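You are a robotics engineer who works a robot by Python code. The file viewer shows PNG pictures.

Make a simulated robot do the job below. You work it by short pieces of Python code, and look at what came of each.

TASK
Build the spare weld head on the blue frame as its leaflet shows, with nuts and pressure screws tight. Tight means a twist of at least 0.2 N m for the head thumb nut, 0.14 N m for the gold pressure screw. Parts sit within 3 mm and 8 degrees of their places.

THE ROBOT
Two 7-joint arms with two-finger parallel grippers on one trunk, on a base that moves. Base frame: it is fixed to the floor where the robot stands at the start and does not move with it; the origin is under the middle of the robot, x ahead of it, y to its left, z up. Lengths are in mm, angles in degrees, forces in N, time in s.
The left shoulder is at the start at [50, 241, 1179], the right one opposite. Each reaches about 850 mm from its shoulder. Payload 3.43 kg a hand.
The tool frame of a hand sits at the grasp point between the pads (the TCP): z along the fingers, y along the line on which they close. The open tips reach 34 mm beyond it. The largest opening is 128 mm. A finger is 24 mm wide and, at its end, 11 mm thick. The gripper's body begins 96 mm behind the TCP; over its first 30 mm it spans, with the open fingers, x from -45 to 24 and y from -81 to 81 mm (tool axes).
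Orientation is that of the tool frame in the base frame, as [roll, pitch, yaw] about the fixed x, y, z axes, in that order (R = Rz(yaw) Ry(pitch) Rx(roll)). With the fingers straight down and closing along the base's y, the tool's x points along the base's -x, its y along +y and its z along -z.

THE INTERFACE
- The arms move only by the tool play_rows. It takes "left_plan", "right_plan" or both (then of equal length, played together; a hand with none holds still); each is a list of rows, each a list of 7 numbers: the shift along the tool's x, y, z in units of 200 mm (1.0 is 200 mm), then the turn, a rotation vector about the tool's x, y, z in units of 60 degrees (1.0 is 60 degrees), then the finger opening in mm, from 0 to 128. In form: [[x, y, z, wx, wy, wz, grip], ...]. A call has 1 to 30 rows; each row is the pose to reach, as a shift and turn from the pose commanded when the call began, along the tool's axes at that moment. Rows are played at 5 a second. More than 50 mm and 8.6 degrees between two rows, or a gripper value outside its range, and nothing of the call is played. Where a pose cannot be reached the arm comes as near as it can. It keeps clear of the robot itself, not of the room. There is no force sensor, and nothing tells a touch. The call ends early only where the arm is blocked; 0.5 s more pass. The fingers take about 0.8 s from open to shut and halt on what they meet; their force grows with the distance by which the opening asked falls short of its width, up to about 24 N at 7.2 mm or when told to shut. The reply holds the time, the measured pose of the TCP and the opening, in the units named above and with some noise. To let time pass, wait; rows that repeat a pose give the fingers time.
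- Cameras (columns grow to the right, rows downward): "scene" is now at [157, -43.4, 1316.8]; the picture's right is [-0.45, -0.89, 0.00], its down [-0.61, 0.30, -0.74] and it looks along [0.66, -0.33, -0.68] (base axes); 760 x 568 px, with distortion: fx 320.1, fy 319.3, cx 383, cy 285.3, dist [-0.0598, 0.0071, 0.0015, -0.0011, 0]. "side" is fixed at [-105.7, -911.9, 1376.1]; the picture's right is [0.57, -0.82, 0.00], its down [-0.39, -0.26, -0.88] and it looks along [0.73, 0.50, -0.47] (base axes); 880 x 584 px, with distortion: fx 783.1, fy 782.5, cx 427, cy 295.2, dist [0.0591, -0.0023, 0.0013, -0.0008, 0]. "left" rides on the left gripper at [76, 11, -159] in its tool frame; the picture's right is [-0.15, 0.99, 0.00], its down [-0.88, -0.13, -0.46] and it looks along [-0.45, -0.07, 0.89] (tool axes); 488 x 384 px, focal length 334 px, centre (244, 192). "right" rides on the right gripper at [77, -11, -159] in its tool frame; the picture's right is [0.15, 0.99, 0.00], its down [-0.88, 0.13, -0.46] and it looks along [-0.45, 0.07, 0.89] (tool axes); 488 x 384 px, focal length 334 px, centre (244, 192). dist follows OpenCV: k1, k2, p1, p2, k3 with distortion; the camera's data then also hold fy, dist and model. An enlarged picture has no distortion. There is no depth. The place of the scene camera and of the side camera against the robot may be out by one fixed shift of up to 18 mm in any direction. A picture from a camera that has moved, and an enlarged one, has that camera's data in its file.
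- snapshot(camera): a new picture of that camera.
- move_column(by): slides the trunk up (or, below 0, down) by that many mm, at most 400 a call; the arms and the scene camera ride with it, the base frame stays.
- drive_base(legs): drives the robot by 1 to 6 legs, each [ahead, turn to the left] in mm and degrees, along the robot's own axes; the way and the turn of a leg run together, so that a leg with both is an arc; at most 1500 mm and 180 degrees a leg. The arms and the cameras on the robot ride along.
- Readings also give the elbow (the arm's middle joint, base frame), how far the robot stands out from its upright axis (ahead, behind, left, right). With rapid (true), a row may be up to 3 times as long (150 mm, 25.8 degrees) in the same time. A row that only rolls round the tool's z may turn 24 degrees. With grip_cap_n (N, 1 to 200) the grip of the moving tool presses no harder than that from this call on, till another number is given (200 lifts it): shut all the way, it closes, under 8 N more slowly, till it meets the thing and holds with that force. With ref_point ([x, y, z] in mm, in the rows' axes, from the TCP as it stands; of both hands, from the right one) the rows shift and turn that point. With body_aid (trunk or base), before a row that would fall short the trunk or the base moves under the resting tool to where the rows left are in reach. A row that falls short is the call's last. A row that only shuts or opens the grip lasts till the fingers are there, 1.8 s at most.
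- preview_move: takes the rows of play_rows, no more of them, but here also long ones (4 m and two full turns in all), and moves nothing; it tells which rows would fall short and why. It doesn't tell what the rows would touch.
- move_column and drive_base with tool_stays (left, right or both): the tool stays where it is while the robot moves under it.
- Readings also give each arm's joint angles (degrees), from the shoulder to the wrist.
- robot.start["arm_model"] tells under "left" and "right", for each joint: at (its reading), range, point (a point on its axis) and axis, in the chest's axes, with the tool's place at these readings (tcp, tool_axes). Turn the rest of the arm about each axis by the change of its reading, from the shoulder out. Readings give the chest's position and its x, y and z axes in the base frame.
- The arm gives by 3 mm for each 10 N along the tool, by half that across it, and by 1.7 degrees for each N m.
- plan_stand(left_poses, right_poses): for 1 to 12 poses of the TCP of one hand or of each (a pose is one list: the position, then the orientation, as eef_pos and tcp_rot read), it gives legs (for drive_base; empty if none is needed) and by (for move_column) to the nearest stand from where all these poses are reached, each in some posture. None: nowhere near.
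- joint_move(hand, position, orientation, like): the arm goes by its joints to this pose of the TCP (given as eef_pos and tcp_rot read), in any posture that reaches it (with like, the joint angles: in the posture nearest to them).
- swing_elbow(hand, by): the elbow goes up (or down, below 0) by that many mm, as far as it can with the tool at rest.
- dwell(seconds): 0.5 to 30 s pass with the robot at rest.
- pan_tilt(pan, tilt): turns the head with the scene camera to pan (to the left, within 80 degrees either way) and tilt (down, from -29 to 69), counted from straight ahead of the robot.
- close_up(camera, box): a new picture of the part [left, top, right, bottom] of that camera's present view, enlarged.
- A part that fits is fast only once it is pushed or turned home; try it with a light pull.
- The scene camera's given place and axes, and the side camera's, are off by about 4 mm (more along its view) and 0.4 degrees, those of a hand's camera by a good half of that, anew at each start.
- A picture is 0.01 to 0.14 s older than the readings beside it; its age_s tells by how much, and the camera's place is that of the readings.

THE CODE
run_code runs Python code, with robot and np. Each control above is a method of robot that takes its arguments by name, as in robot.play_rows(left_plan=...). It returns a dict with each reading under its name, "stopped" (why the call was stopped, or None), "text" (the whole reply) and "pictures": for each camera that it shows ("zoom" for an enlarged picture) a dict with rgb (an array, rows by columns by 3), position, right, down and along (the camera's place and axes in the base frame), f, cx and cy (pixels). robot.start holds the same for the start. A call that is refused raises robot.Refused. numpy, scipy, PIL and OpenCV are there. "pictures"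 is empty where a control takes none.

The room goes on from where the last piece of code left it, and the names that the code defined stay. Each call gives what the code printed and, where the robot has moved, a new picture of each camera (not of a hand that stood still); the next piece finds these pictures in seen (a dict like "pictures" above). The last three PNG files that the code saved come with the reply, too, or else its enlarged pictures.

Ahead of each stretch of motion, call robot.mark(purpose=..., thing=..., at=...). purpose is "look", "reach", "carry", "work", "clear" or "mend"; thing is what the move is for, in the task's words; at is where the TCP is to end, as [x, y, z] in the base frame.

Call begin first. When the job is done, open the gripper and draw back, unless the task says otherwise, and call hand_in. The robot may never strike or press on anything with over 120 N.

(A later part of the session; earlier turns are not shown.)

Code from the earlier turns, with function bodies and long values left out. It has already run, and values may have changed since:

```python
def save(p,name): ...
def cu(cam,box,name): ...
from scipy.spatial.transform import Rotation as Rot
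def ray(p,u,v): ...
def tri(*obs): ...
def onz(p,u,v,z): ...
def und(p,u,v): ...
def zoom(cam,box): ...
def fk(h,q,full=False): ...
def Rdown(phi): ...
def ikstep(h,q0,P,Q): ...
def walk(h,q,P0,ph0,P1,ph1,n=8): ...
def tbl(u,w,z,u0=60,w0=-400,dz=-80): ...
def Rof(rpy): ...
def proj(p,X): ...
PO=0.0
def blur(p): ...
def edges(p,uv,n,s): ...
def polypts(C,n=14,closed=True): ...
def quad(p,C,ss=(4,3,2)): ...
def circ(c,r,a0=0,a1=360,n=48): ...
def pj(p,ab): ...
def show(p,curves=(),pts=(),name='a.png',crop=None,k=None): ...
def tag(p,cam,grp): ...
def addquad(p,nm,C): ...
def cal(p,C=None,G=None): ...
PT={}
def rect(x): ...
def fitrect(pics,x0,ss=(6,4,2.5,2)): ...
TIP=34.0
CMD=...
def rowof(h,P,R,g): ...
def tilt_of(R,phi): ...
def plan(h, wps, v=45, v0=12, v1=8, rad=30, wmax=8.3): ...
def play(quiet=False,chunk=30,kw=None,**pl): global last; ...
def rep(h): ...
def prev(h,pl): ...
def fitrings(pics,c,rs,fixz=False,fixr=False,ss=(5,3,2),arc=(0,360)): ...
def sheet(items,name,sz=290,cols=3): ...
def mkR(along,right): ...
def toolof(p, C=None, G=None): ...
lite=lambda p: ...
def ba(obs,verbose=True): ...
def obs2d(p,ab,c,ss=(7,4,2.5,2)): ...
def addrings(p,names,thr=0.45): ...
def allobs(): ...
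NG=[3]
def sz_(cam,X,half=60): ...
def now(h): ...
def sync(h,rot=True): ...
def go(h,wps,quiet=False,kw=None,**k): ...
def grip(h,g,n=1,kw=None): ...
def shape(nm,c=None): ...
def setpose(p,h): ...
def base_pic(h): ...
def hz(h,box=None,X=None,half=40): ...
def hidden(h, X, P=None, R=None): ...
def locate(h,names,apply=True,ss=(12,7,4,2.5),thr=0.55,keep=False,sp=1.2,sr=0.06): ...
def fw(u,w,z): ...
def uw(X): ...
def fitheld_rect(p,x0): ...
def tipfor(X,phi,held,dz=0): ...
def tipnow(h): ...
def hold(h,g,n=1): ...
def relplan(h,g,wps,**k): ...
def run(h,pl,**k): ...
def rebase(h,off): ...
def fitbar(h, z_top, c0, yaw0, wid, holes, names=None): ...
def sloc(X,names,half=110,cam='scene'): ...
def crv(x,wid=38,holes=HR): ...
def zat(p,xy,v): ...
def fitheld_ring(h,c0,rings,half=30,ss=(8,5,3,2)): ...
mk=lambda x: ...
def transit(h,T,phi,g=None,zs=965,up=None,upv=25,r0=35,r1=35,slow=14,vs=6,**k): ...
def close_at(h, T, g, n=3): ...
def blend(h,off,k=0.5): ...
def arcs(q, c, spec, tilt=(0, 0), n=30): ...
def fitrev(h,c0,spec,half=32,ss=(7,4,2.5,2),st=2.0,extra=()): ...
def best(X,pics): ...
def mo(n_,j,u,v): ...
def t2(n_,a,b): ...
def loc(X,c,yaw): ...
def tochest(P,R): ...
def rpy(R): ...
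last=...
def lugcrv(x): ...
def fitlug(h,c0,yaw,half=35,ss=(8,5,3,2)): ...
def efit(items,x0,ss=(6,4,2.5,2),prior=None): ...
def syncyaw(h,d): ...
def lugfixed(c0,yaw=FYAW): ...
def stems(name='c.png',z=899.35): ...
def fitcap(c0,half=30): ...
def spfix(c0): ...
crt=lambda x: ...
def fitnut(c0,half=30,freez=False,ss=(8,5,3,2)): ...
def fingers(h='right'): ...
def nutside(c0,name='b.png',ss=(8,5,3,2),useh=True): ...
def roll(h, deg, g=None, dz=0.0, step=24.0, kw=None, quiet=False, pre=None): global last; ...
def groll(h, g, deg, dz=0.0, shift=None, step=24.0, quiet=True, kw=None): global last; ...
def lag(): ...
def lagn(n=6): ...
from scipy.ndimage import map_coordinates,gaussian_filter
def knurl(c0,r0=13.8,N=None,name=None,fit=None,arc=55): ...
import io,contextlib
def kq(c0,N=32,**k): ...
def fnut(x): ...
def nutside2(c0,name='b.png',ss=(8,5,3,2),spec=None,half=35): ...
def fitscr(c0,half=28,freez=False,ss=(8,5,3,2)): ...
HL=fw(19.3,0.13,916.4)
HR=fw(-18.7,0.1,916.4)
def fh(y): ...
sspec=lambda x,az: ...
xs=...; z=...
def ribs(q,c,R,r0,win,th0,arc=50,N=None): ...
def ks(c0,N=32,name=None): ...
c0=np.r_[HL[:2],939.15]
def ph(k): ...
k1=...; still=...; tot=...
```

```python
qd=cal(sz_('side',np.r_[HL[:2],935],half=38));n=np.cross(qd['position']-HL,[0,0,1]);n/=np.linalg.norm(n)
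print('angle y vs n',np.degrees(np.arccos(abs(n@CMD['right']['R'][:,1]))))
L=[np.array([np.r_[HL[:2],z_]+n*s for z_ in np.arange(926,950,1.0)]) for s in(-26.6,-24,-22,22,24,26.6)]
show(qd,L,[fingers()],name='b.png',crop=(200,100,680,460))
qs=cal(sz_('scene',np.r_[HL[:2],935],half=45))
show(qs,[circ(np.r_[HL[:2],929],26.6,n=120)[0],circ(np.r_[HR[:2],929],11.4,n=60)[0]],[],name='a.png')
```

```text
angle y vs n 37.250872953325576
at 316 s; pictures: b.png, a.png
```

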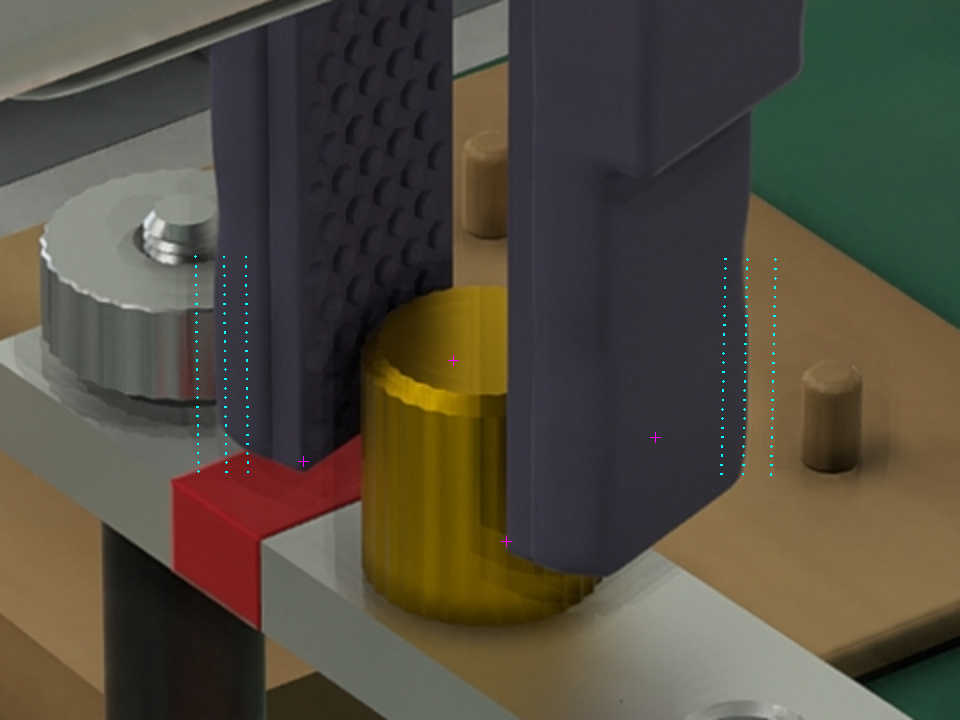

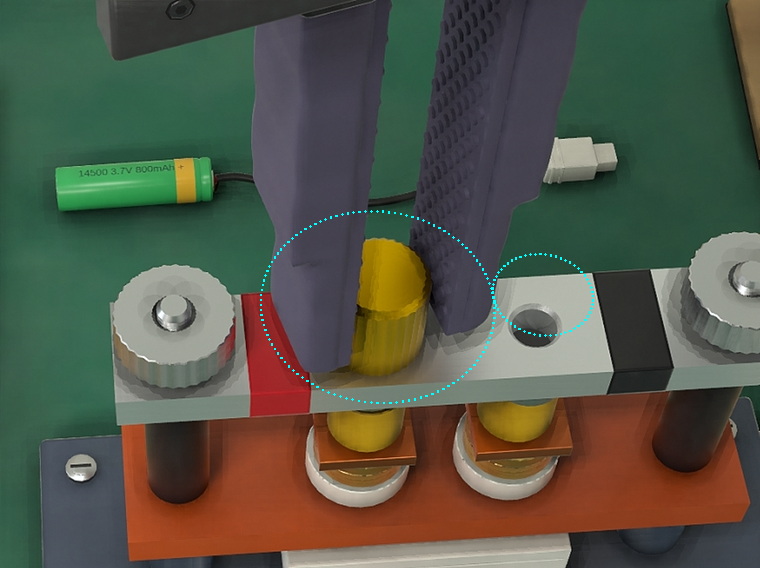

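```python
S2=PT['screw2'].copy()
robot.mark(purpose='clear',thing='gold pressure screw',at=[float(v) for v in tipnow('right')+[0,0,34+25]])
grip('right',29)
kL=ks(c0);print('left screw rib angle',(CMD['right']['phi']-ph(kL))%11.25,kL);RIBL=(CMD['right']['phi']-ph(kL))%11.25
rebase('right',[0.1,-1.0,-0.9]);t0=tipnow('right')
robot.mark(purpose='reach',thing='second gold pressure screw',at=[float(v) for v in S2+[0,0,34-9.5]])
go('right',[dict(d=[0,0,16],v=14,r=5),dict(tip=[t0[0],t0[1],965],phi=182,r=18),dict(tip=[S2[0],S2[1],965],phi=255,g=35,r=55),dict(tip=[S2[0],S2[1],872],phi=285,v=25,r=5),dict(tip=[S2[0],S2[1],855],v=14)],v0=6,v1=5)
r=locate('right',['screw2','scrFR','scrBR'],apply=False,sr=0.1)
held,q,cv=fitscr(S2)
```

```text
right t 316.8 tip [ 515.96 -483.5   929.8 ] err [-0.98  0.89  0.73] [-0.01 -0.1  -0.  ] w 29.6 q [98.6, 21.9, -94.6, 104.6, 97.2, -86.7, 66.9] chest z 1171.6
left screw rib angle 6.452369348582977 [(32, 0.11, 1.91), (32, 0.13, 1.58), (32, 0.12, 1.93)]
right t 320.5 tip [ 507.57 -741.87  854.8 ] err [-2.32  0.92 -0.2 ] [0.04 0.22 0.  ] w 34.5 q [85.8, 54.2, -93.7, 97.3, 86.7, -83.4, -80.0] chest z 1177.8
locate right screw2:0.65 | res [0.02] | tip [ 508.18 -742.24  855.47] dP [-1.82  0.58  0.47] dR [0.02 0.04 0.01] sd [0.41 0.53 1.13] vs pure [-1.72 -0.42 -0.43]
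screw held [ 0.75 -1.54 47.  ] uw [-229.51   70.5   842.47] e 0.84
at 320 s; pictures: scene, right, side, 953_zoom.png, 955_zoom.png, 956_zoom.png
```

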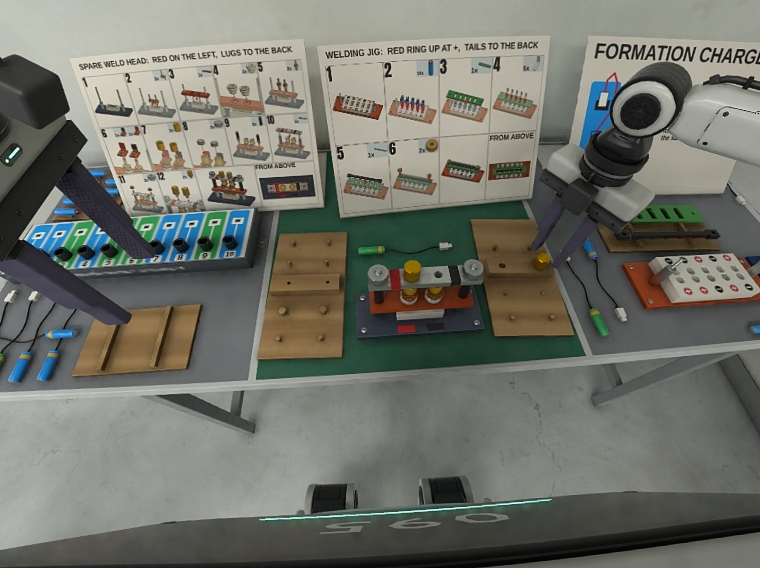

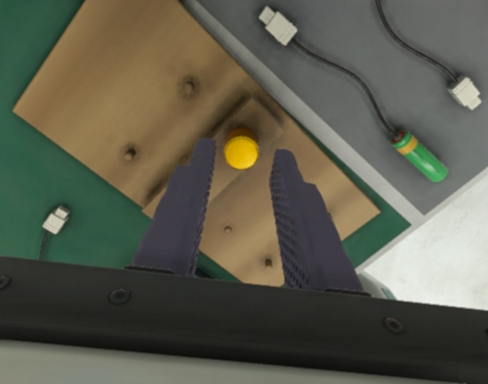

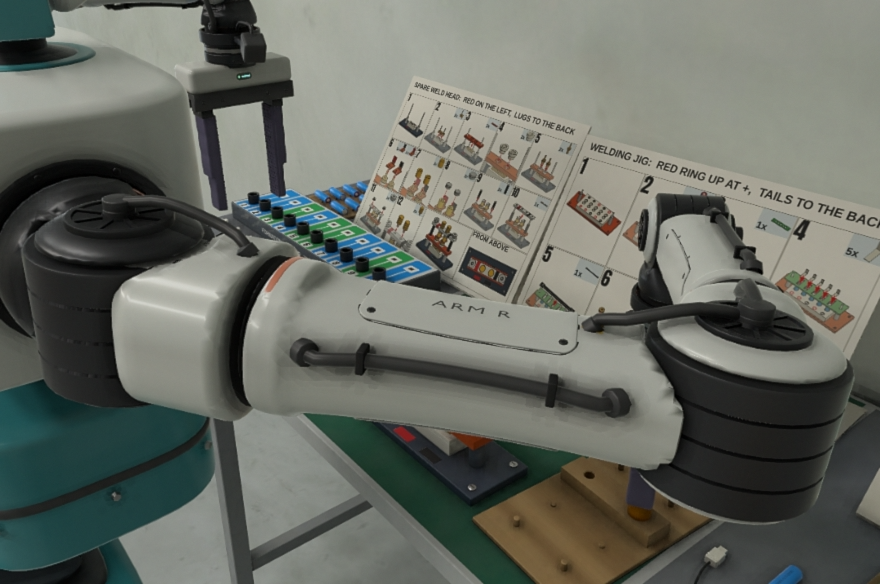

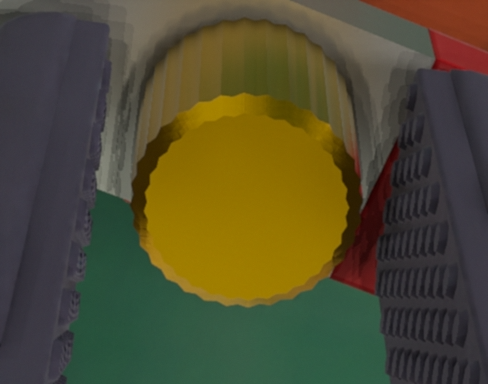

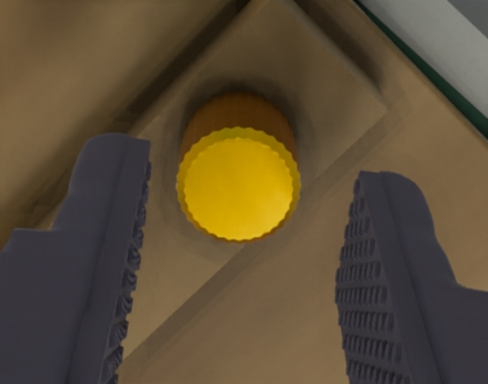

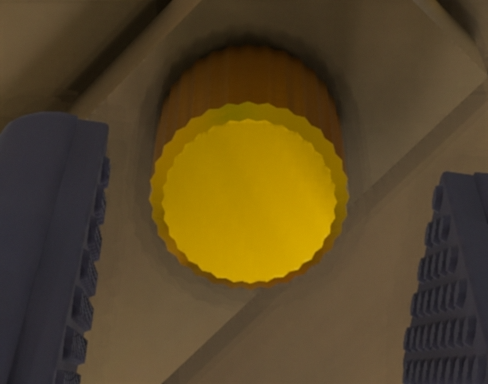

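```python
blend('right',[-1.6,-0.4,-0.8],0.6)
go('right',[dict(tip=[S2[0],S2[1],833.2],v=10)],v0=6,v1=3)
held,q,cv=fitscr(S2)
show(q,[cv],[fingers()],name='a.png')
```

```text
right t 321.5 tip [ 510.47 -741.97  833.1 ] err [ 0.58  0.82 -0.1 ] [ 0.05  0.22 -0.1 ] w 34.5 q [84.5, 53.4, -96.1, 95.9, 85.8, -80.1, -80.2] chest z 1177.4
screw held [-0.48  0.45 24.73] uw [-229.55   70.1   842.47] e 0.72
at 322 s; pictures: scene, right, side, a.png
```

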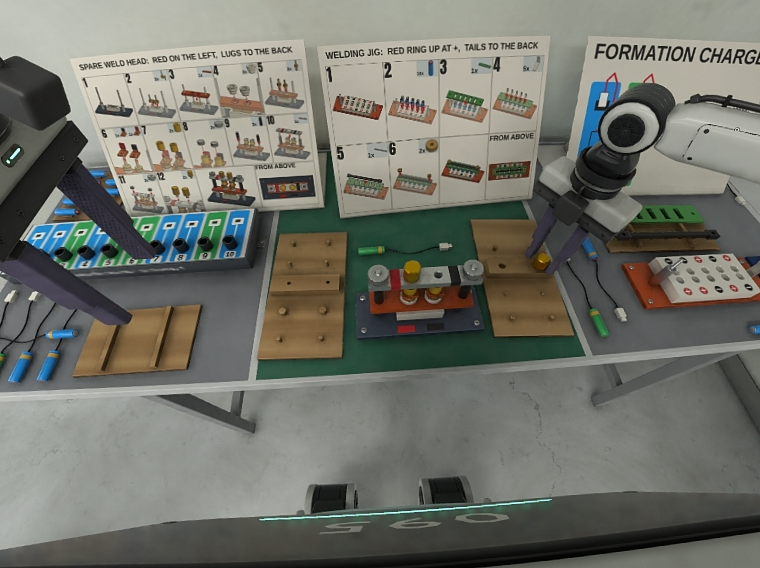

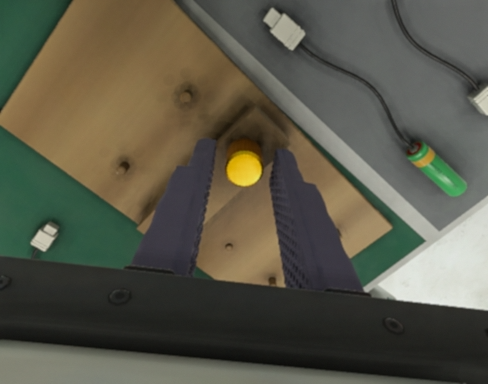

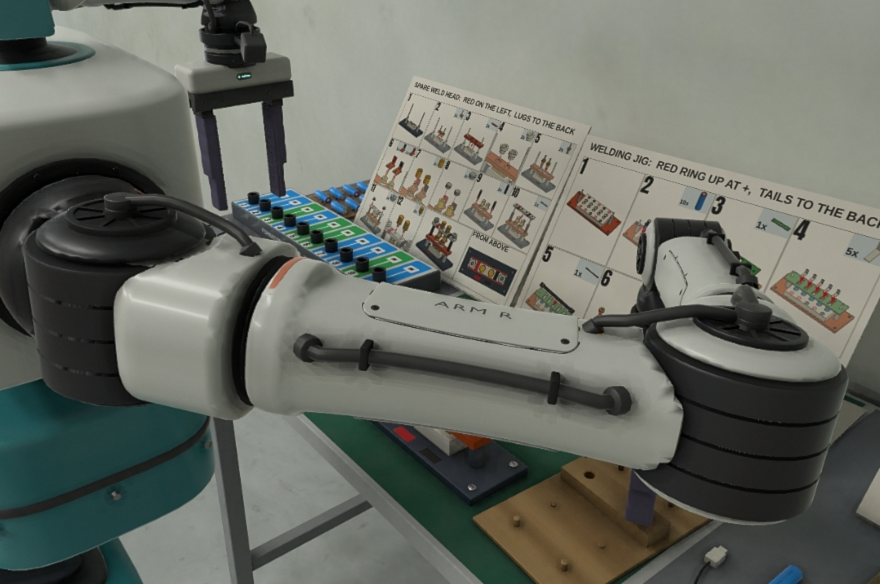

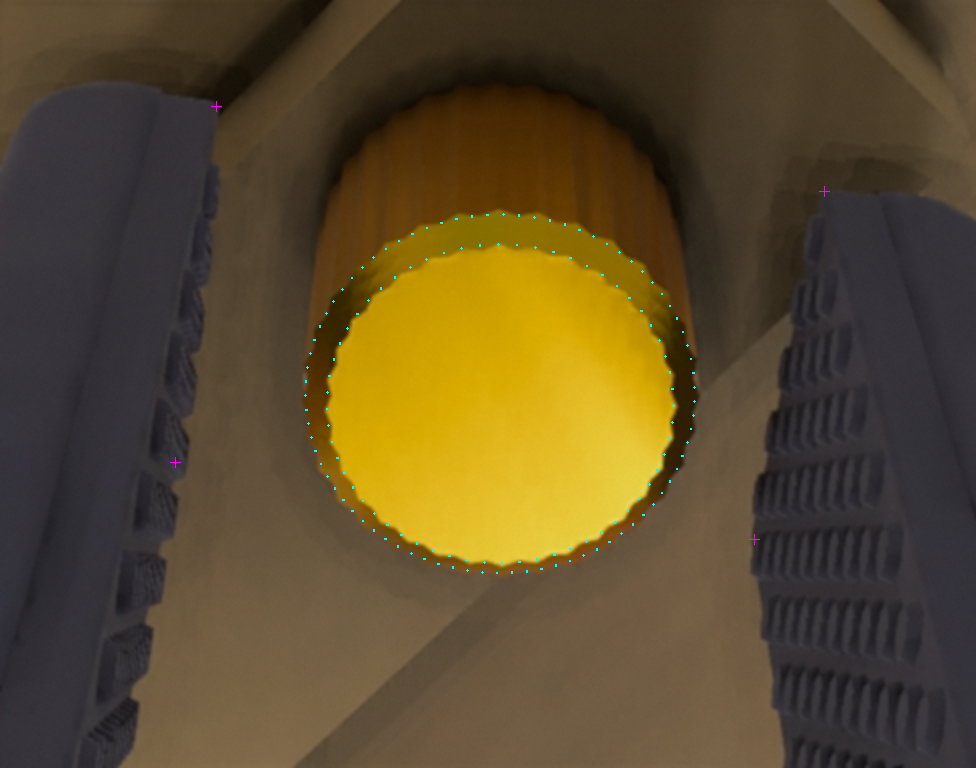

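```python
R_=CMD['right']['R'];close_at('right',tipnow('right')+R_[:,0]*held[0]*0.4+R_[:,1]*held[1]*0.6,14)
held,q,cv=fitscr(S2);heldS=held.copy()
robot.mark(purpose='carry',thing='second gold pressure screw',at=[float(v) for v in np.r_[HR[:2],942.5+held[2]]])
rebase('right',[0.1,-0.55,-0.8]);t0=tipnow('right')
T=tipfor(np.r_[HR[:2],958],402,heldS)
go('right',[dict(d=[0,0,18],v=12,r=5),dict(tip=[t0[0],t0[1],978],phi=325,r=45),dict(tip=[T[0],T[1],978],phi=398,r=18),dict(tip=T+[0,0,7],phi=402,v=12,r=3),dict(tip=T,v=6)],v0=4,v1=4)
r=locate('right',['scrFL','scrFR','scrBL','scrBR'],apply=False,sr=0.1)
P,R=toolof(base_pic('right'));held,q,cv=fitscr(P+R@heldS)
cs=P+R@held
xs=nutside2(np.r_[HR[:2],958],spec=sspec,half=45);print(uw(xs))
xL,q,cv=fitscr(np.r_[HL[:2],939.1]);show(q,[cv],[],name='a.png')
```

```text
right t 322.5 tip [ 509.97 -742.27  833.3 ] err [0.39 0.4  0.1 ] [ 0.05  0.22 -0.1 ] w 21.6 q [84.5, 53.4, -96.1, 96.0, 85.7, -80.1, -80.2] chest z 1177.4
screw held [-0.47  0.08 24.73] uw [-229.34   70.09  842.47] e 0.69
right t 326.5 tip [ 505.8  -519.82  949.1 ] err [-0.33  0.06  0.37] [ 0.14 -0.01  0.  ] w 21.6 q [94.9, 28.7, -87.6, 108.0, 95.6, -93.0, -160.8] chest z 1175.3
locate right scrFR:0.19 scrBR:1.00 | res [0.] | tip [ 506.49 -519.69  948.57] dP [ 0.35  0.26 -0.16] dR [ 0.01 -0.01  0.  ] sd [0.58 0.7  1.12] vs pure [ 0.45 -0.29 -0.96]
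screw held [-0.44  0.05 24.73] uw [-18.3    0.35 957.84] e 0.93
side: top z 959.78 lateral 0.52 n(uw) [ 0.65 -0.76] e 0.45 seen 0.72
[-18.37  -0.3  959.78]
screw held [ 32.04 -19.01  43.48] uw [ 19.37   0.46 939.1 ] e 0.76
at 326 s; pictures: scene, right, side, b.png, a.png
```

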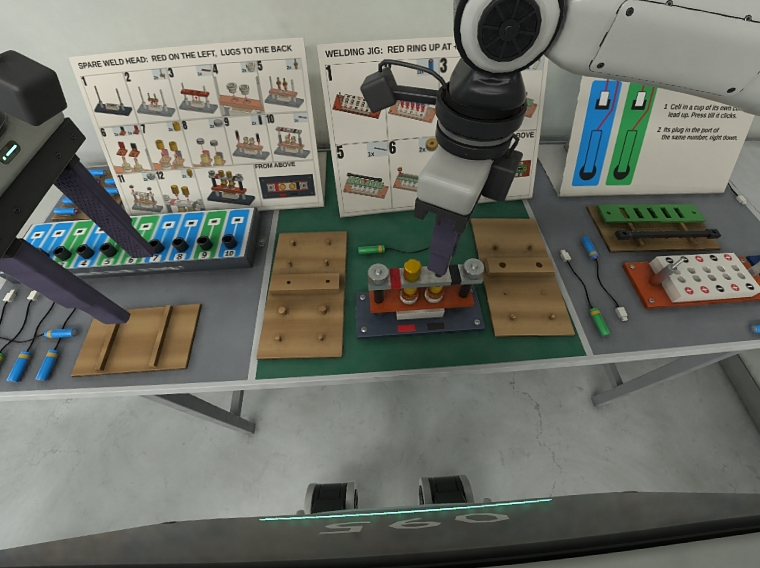

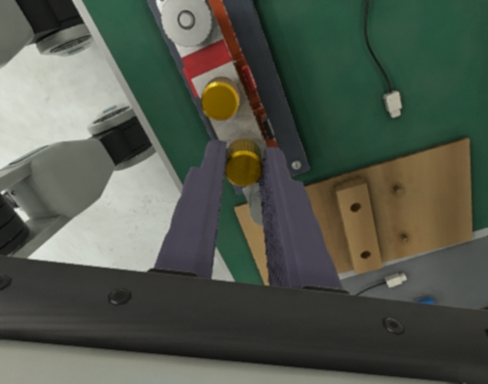

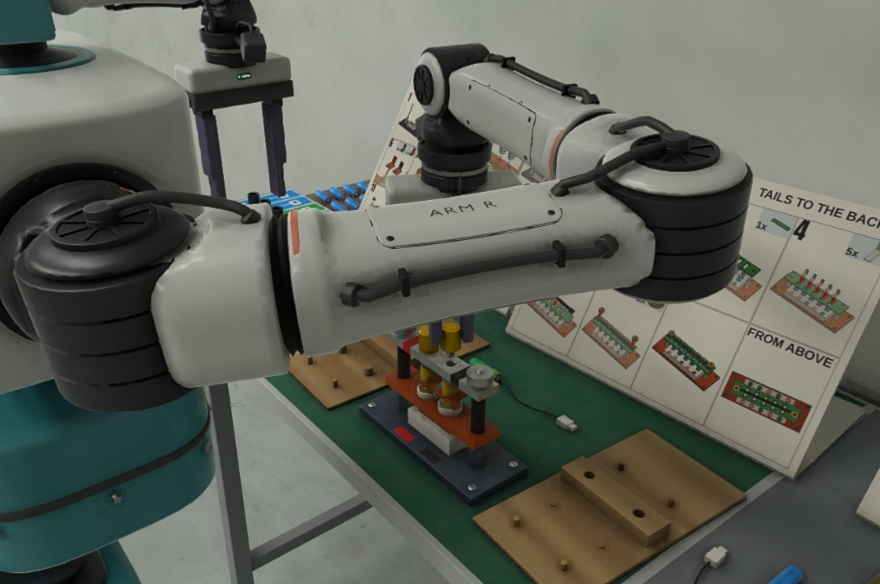

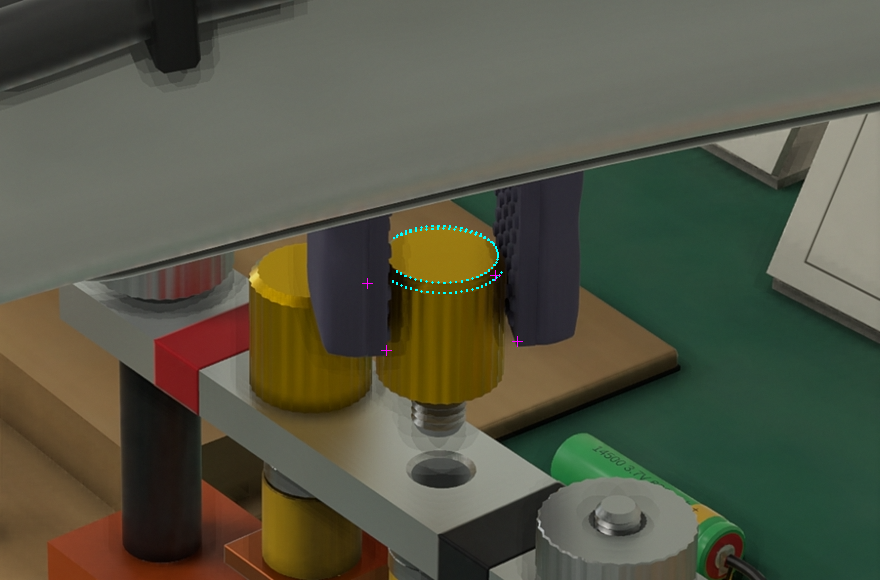

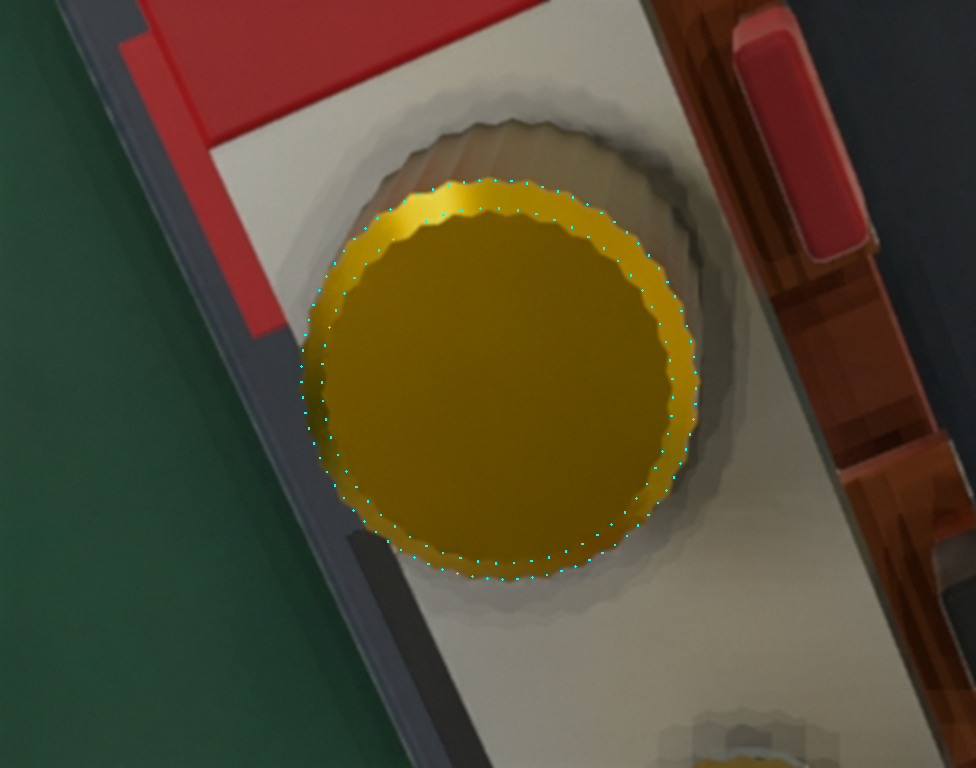

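```python
heldS=np.array([0.25,0.05,23.3])
blend('right',[0.3,-0.35,-0.8],0.7)
go('right',[dict(tip=tipfor(np.r_[HR[:2],953],402,heldS),v=4,r=2),dict(tip=tipfor(np.r_[HR[:2],942.0],402,heldS),v=3)],v0=3,v1=2)
xs=nutside2(np.r_[HR[:2],943.6],spec=sspec);print(uw(xs))
held,q,cv=fitscr(np.r_[HR[:2],xs[2]],half=25)
show(q,[cv],[],name='a.png');print('tips cmd',CMD['right']['P'][2]-34)
def ribL():
    with contextlib.redirect_stdout(io.StringIO()): held,q,cv=fitscr(np.r_[HL[:2],939.1],half=20)
    P,R=toolof(base_pic('right'));c=P+R@held
    k=[ribs(q,c+[0,0,1.3],R,10.0,0.6,a,N=32) for a in(0,90,180,270)]
    return round((CMD['right']['phi']-ph(k))%11.25,2),k
print('left screw rib',RIBL,ribL())
```

```text
right t 327.8 tip [ 505.69 -520.62  934.6 ] err [-0.01 -0.23  3.3 ] [ 0.13 -0.15 -0.  ] w 21.6 q [93.3, 29.0, -88.6, 108.6, 93.6, -91.8, -160.6] chest z 1175.4
side: top z 943.54 lateral -0.02 n(uw) [ 0.65 -0.76] e 0.44 seen 0.7
[-18.72   0.12 943.54]
screw held [ 0.96 -0.15 21.77] uw [-17.98   0.29 943.53] e 1.45
tips cmd 931.3
left screw rib 6.452369348582977 (np.float64(3.89), [(32, 0.11, 1.59), (32, 0.06, 3.98), (32, 0.18, -4.53), (32, 0.07, 0.22)])
at 328 s; pictures: scene, right, side, b.png, a.png
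```

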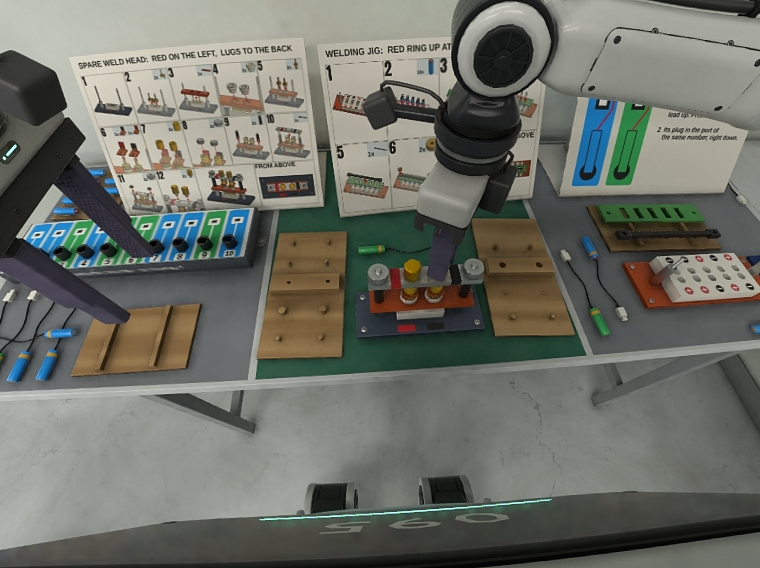

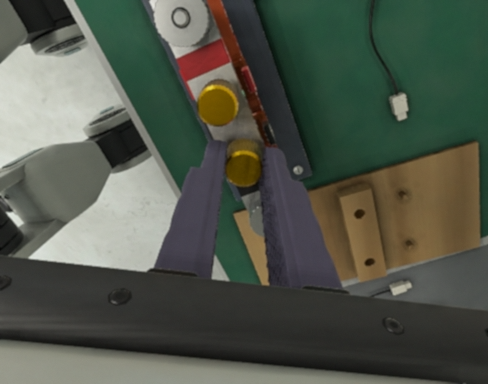

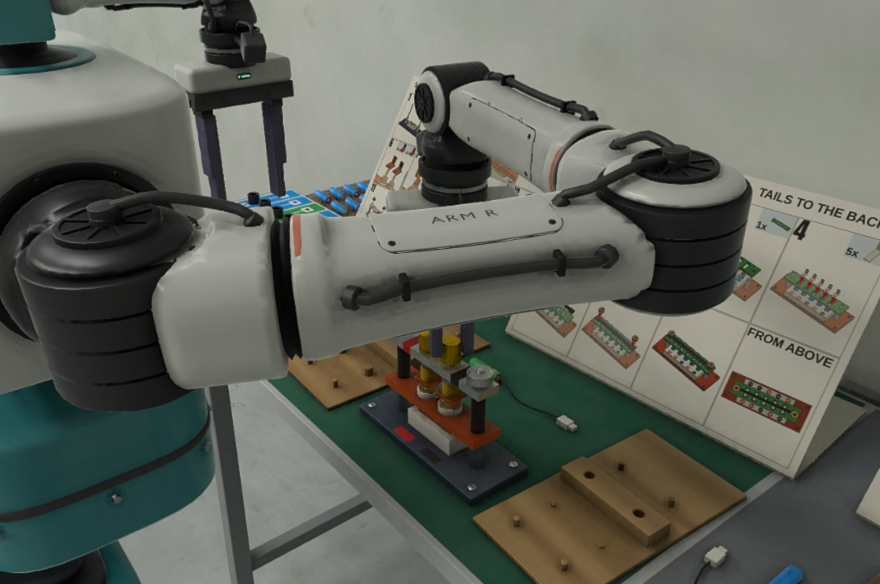

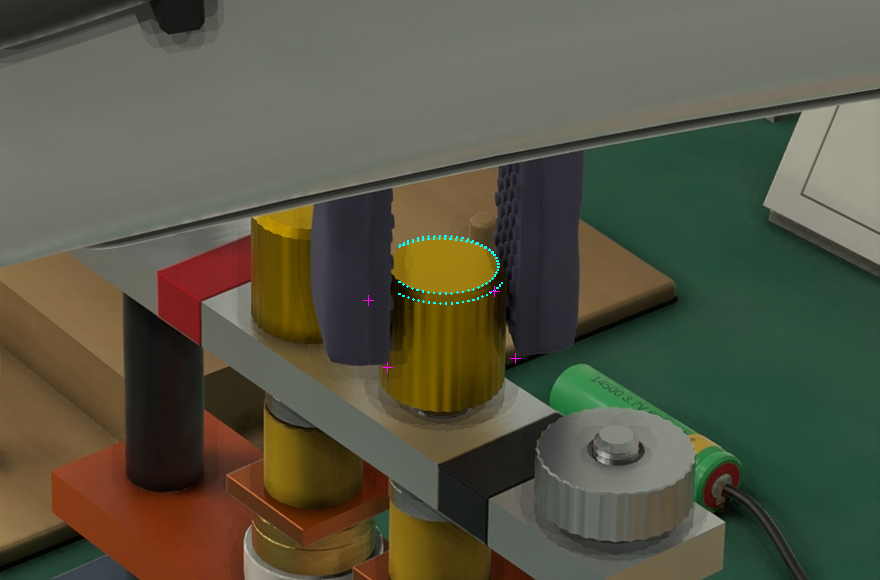

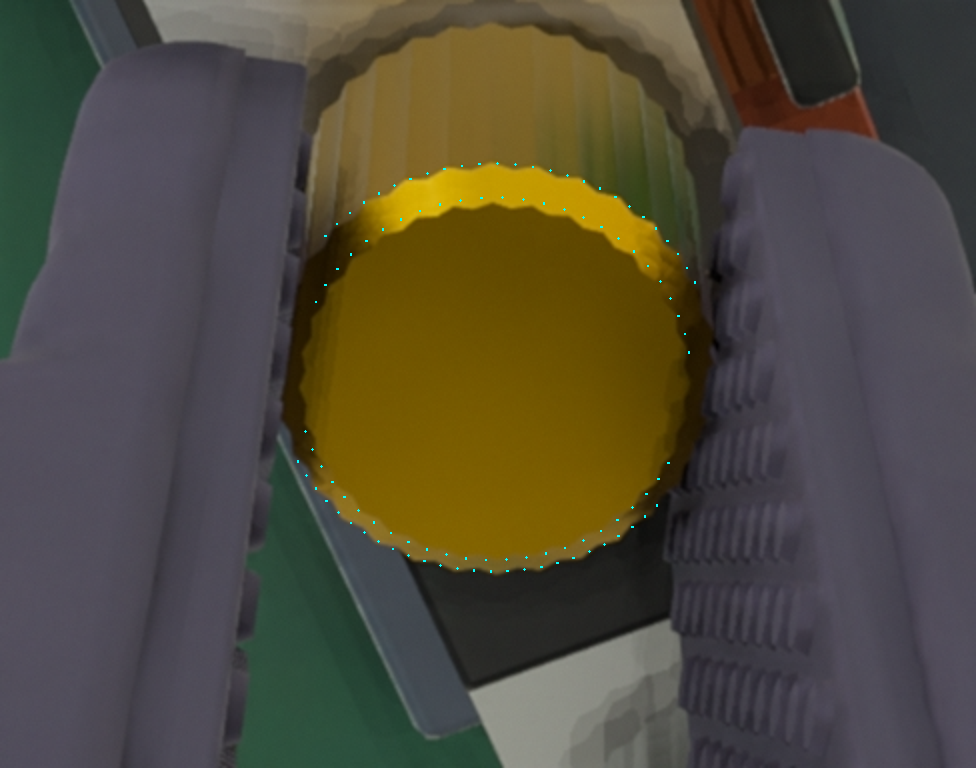

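```python
def ribL(X=None,name=None):
    X=np.r_[HL[:2],939.1] if X is None else X
    p=hz('right',X=X,half=22);q=cal(p);P,R=toolof(p)
    def f(y):
        ab=[circ(X+[y[0],y[1],y[2]],11.25,n=80),circ(X+[y[0],y[1],y[2]+1.3],9.85,n=60)]
        return np.concatenate([a for a,b in ab]),np.concatenate([b for a,b in ab])
    ok=~hidden('right',f([0,0,0])[0])
    y,e=efit([(q,lambda y:(proj(q,f(y)[0][ok]),proj(q,f(y)[1][ok])))],[0,0,0],(14,10,7,5,3,2),prior=lambda y:np.array([y[2]*2]))
    c=X+y;k=[ribs(q,c+[0,0,1.3],R,9.85,0.5,a,N=32) for a in(0,90,180,270)]
    if name: show(q,[f(y)[0][ok]],[],name=name)
    return round(float((CMD['right']['phi']-ph(k))%11.25),2),k,np.round(y,2),round(float(e),2)
print(RIBL,ribL(name='a.png'))
```

```text
6.452369348582977 (6.44, [(32, 0.11, 1.85), (32, 0.08, 2.22), (32, 0.09, 1.95), (32, 0.09, 1.27)], array([ 0.04,  0.21, -0.69]), 0.78)
at 328 s; pictures: a.png
```

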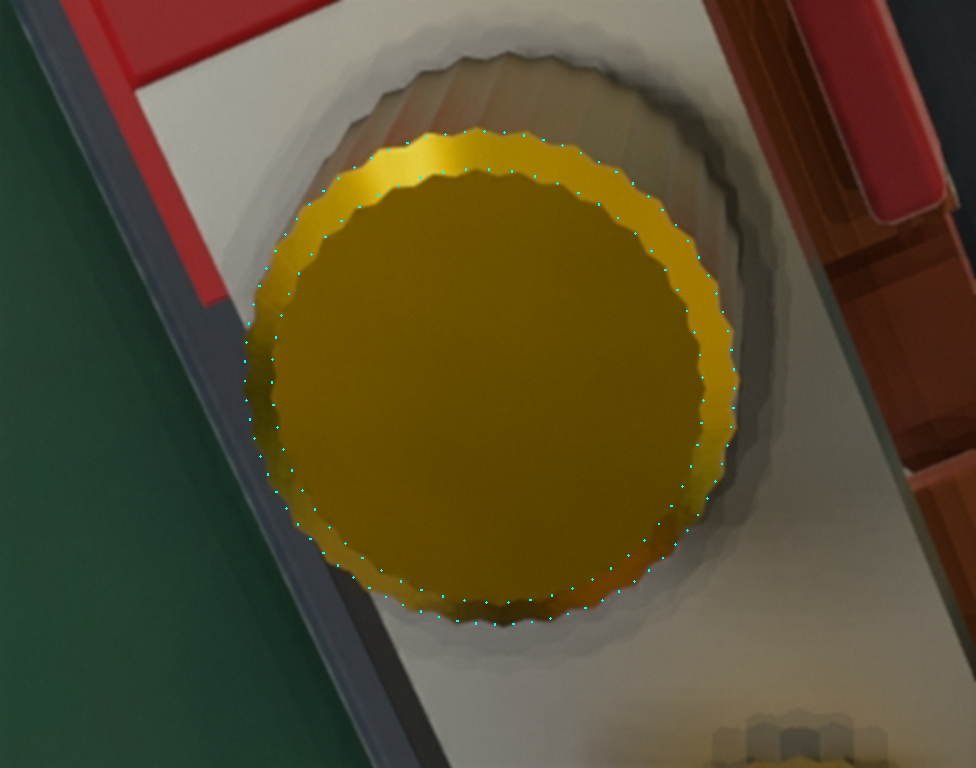

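```python
def hopback(h,g,ztips,zup=945.5):
    global last
    c=CMD[h];z0=c['P'][2]-TIP;up=zup-z0;dn=zup-ztips;NG[0]+=1
    seq=[(0,0),(6,0.55*up),(24,up)]+[(24+24*i,up) for i in range(1,12)]+[(305,up-0.25*dn),(312,up-0.7*dn),(312,up-dn)]
    rows=[[0,0,-u/200,0,0,-a/60,float(g)] for a,u in seq]
    last=robot.play_rows(**{h+'_plan':rows})
    c['P']=c['P']-c['R'][:,2]*(up-dn);c['R']=c['R']@Rot.from_euler('z',-312,degrees=True).as_matrix();c['phi']+=312;c['g']=g
    if last['stopped']: print('STOPPED',last['stopped']);print(last['text'])
robot.mark(purpose='work',thing='second gold pressure screw',at=[float(v) for v in CMD['right']['P']-[0,0,1.7]])
groll('right',14,312,dz=0.0);print('lag',lag(),'w',last['right_gripper_width']);rep('right')
hopback('right',29,932.5);rep('right')
xs=nutside2(np.r_[HR[:2],942.3],spec=sspec)
held,q,cv=fitscr(np.r_[HR[:2],xs[2]],half=25);print(CMD['right']['P'][2]-34);print(RIBL,ribL())
```

```text
lag -0.0 w 21.6
right t 330.9 tip [ 504.82 -520.54  932.7 ] err [-0.91 -0.13  1.4 ] [ 0.1 -0.2 -0. ] w 21.6 q [102.4, 28.5, -99.3, 108.6, 99.2, -83.3, 150.3] chest z 1176.5
Traceback (most recent call last):
  File "code117", line 11, in <module>
    hopback('right',29,932.5);rep('right')
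    ~~~~~~~^^^^^^^^^^^^^^^^^^
  File "code117", line 6, in hopback
    last=robot.play_rows(**{h+'_plan':rows})
Refused: row 3 steps farther than a row can; nothing moved
at 331 s; pictures: scene, right, side
```

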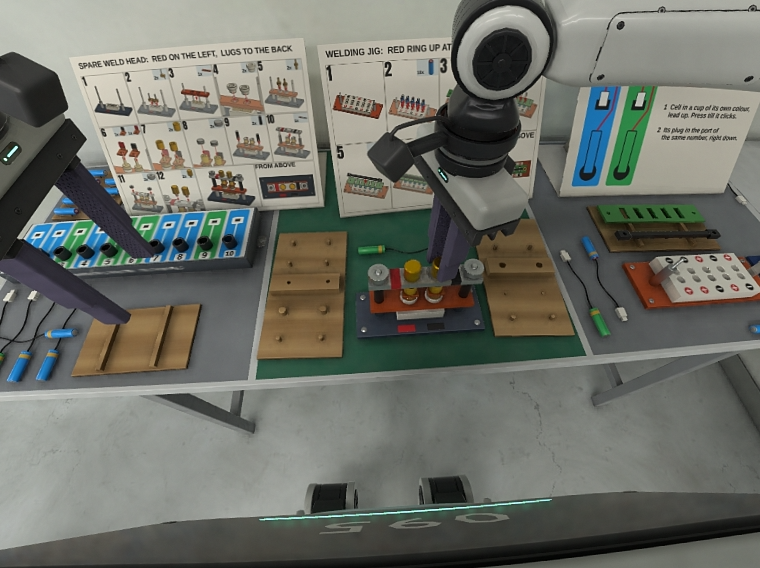

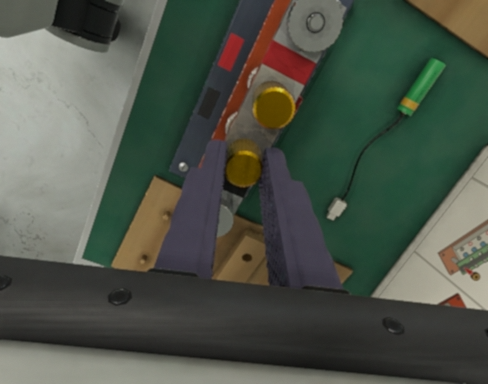

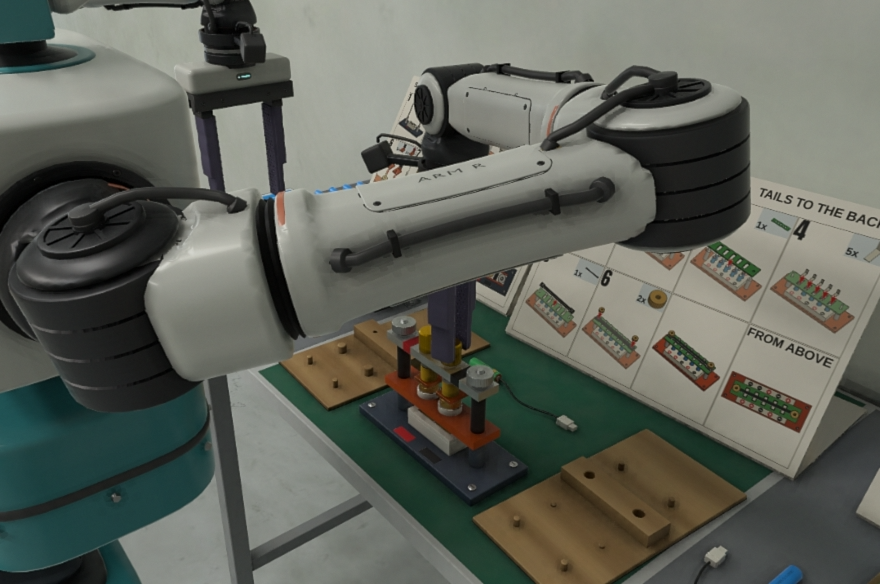

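```python
print('left screw',RIBL,ribL())
def hopback(h,g,ztips,zup=945.5):
    global last
    c=CMD[h];z0=c['P'][2]-TIP;up=zup-z0;dn=zup-ztips;NG[0]+=1
    seq=[(0,0),(8,0.55*up),(16,up)]+[(16+283/12*i,up) for i in range(1,13)]+[(307,up-0.5*dn),(312,up-dn)]
    rows=[[0,0,-u/200,0,0,-a/60,float(g)] for a,u in seq]
    last=robot.play_rows(**{h+'_plan':rows})
    c['P']=c['P']-c['R'][:,2]*(up-dn);c['R']=c['R']@Rot.from_euler('z',-312,degrees=True).as_matrix();c['phi']+=312;c['g']=g
    if last['stopped']: print('STOPPED',last['stopped']);print(last['text'])
hopback('right',29,932.5);rep('right')
xs=nutside2(np.r_[HR[:2],942.3],spec=sspec)
held,q,cv=fitscr(np.r_[HR[:2],xs[2]],half=25);print(CMD['right']['P'][2]-34);print(RIBL,ribL())
```

```text
left screw 6.452369348582977 (6.48, [(32, 0.11, 4.97), (32, 0.11, 4.94), (32, 0.11, 4.66), (32, 0.09, 4.47)], array([-0.32,  0.17, -0.06]), 0.74)
right t 335.1 tip [ 505.   -520.98  933.4 ] err [-0.61 -0.43  0.9 ] [-0.14  0.01  0.1 ] w 28.6 q [92.8, 28.9, -87.5, 108.6, 93.5, -93.0, -160.5] chest z 1173.6
side: top z 942.25 lateral -0.16 n(uw) [ 0.65 -0.76] e 0.54 seen 1.0
screw held [ 1.27  0.54 24.26] uw [-18.07   1.04 942.24] e 1.03
932.5
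6.452369348582977 (6.33, [(32, 0.11, 1.94), (32, 0.07, 2.18), (32, 0.09, 2.13), (32, 0.09, 1.46)], array([1.01, 0.32, 0.27]), 0.74)
at 335 s; pictures: scene, right, side, b.png
```

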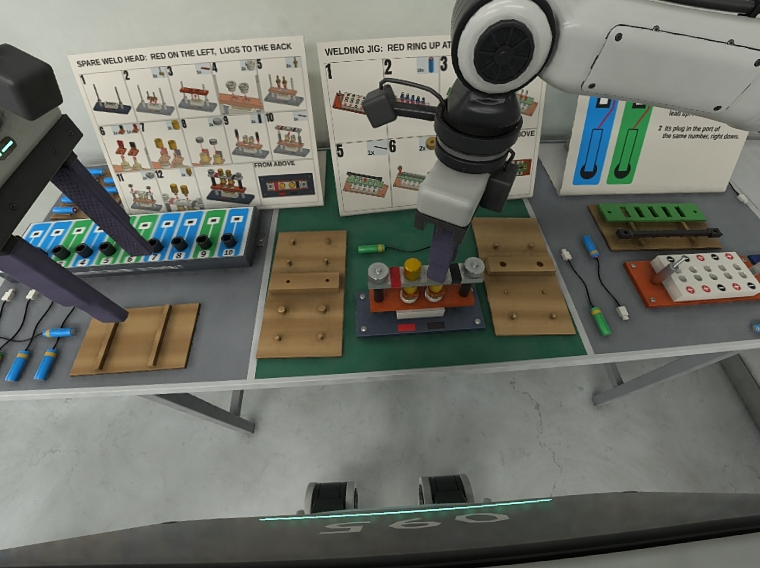

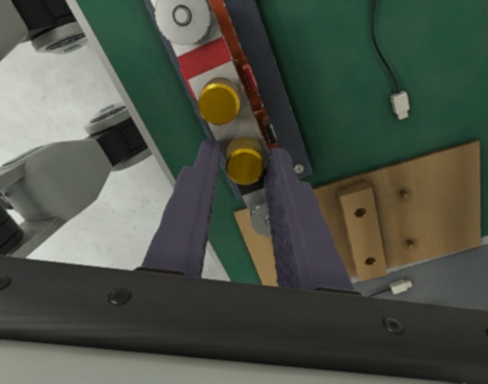

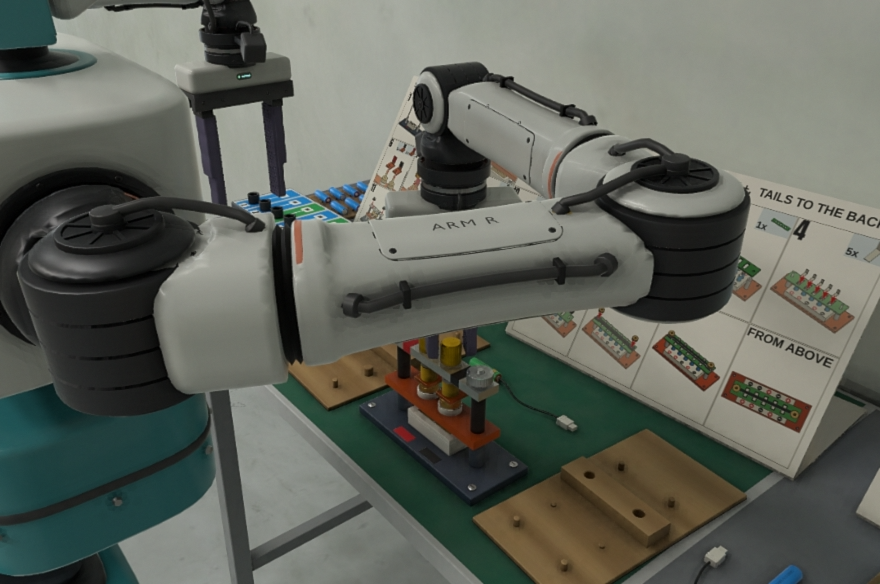

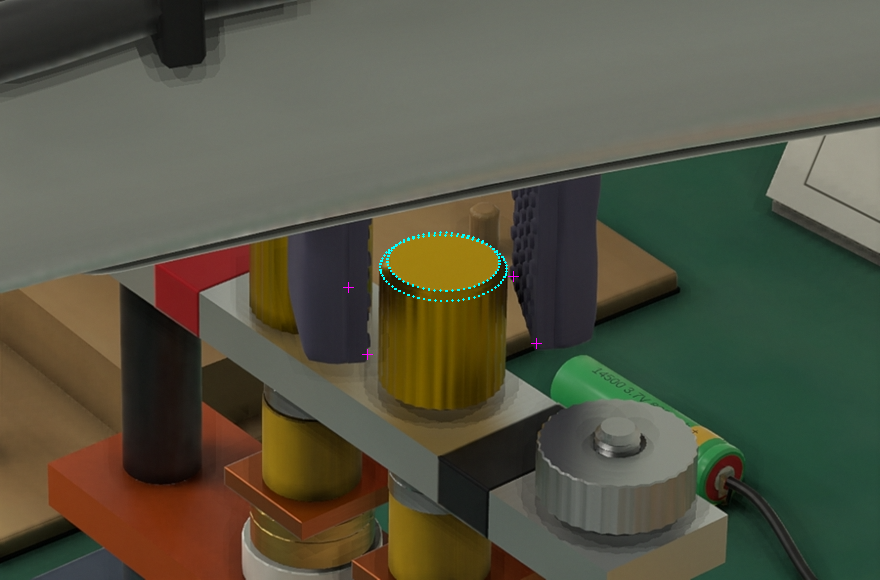

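```python
def stroke(h,g,deg,dz,sh=(0,0),step=24.):
    global last
    c=CMD[h];n=int(np.ceil(abs(deg)/step-1e-6));NG[0]+=1;s=np.array([sh[0],sh[1],0.])
    rows=([[*(s/200),0,0,0,float(c['g'])]] if np.linalg.norm(s)>0 else [])+[[*(s/200),0,0,0,float(g)]]+[[s[0]/200,s[1]/200,dz/200*i/n,0,0,deg/60*i/n,float(g)] for i in range(1,n+1)]
    last=robot.play_rows(**{h+'_plan':rows})
    c['P']=c['P']+c['R']@(s+[0,0,dz]);c['R']=c['R']@Rot.from_euler('z',deg,degrees=True).as_matrix();c['phi']-=deg;c['g']=g
    if last['stopped']: print('STOPPED',last['stopped']);print(last['text'])
z=xs[2]
for i,zt in enumerate((931.3,930.1)):
    sh=held[:2]*0.65 if np.linalg.norm(held[:2])>0.9 else (0,0)
    stroke('right',14,312,1.3,sh);print('lag',lag(),'w',last['right_gripper_width'],'left screw',ribL()[0])
    hopback('right',29,zt);rep('right')
    xs=nutside2(np.r_[HR[:2],z-1.3],spec=sspec);dz=z-xs[2];z=xs[2]
    held,q,cv=fitscr(np.r_[HR[:2],xs[2]],half=25);rl=ribL();print('left screw',rl)
    if dz<1.1 or abs(rl[0]-6.4)>0.6: break
```

```text
lag -0.0 w 21.6 left screw 6.46
right t 343.1 tip [ 506.66 -521.86  931.4 ] err [ 0.24 -1.73  0.1 ] [ 0.07  0.07 -0.  ] w 29.5 q [90.7, 28.7, -85.6, 108.2, 92.1, -94.2, -160.7] chest z 1173.7
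side: top z 941.03 lateral -0.12 n(uw) [ 0.65 -0.76] e 0.57 seen 1.0
screw held [-0.41 -0.23 24.27] uw [-18.59   0.24 941.03] e 1.03
left screw (6.29, [(32, 0.11, 1.88), (32, 0.1, 2.28), (32, 0.1, 2.12), (32, 0.1, 1.56)], array([0.2 , 0.2 , 0.56]), 0.83)
lag 0.2 w 21.7 left screw 6.32
right t 351.1 tip [ 505.31 -519.66  929.9 ] err [-1.06  0.67 -0.2 ] [-0.28  0.16  0.1 ] w 28.5 q [89.6, 28.5, -84.3, 108.2, 91.3, -95.5, -160.6] chest z 1172.5
side: top z 939.66 lateral -0.04 n(uw) [ 0.65 -0.76] e 0.3 seen 1.0
screw held [-0.2  -0.07 24.44] uw [-18.49   0.5  939.66] e 1.0
left screw (6.33, [(32, 0.11, 1.88), (32, 0.1, 2.34), (32, 0.09, 2.1), (32, 0.1, 1.36)], array([0.49, 0.2 , 0.63]), 0.79)
at 351 s; pictures: scene, side, b.png
```

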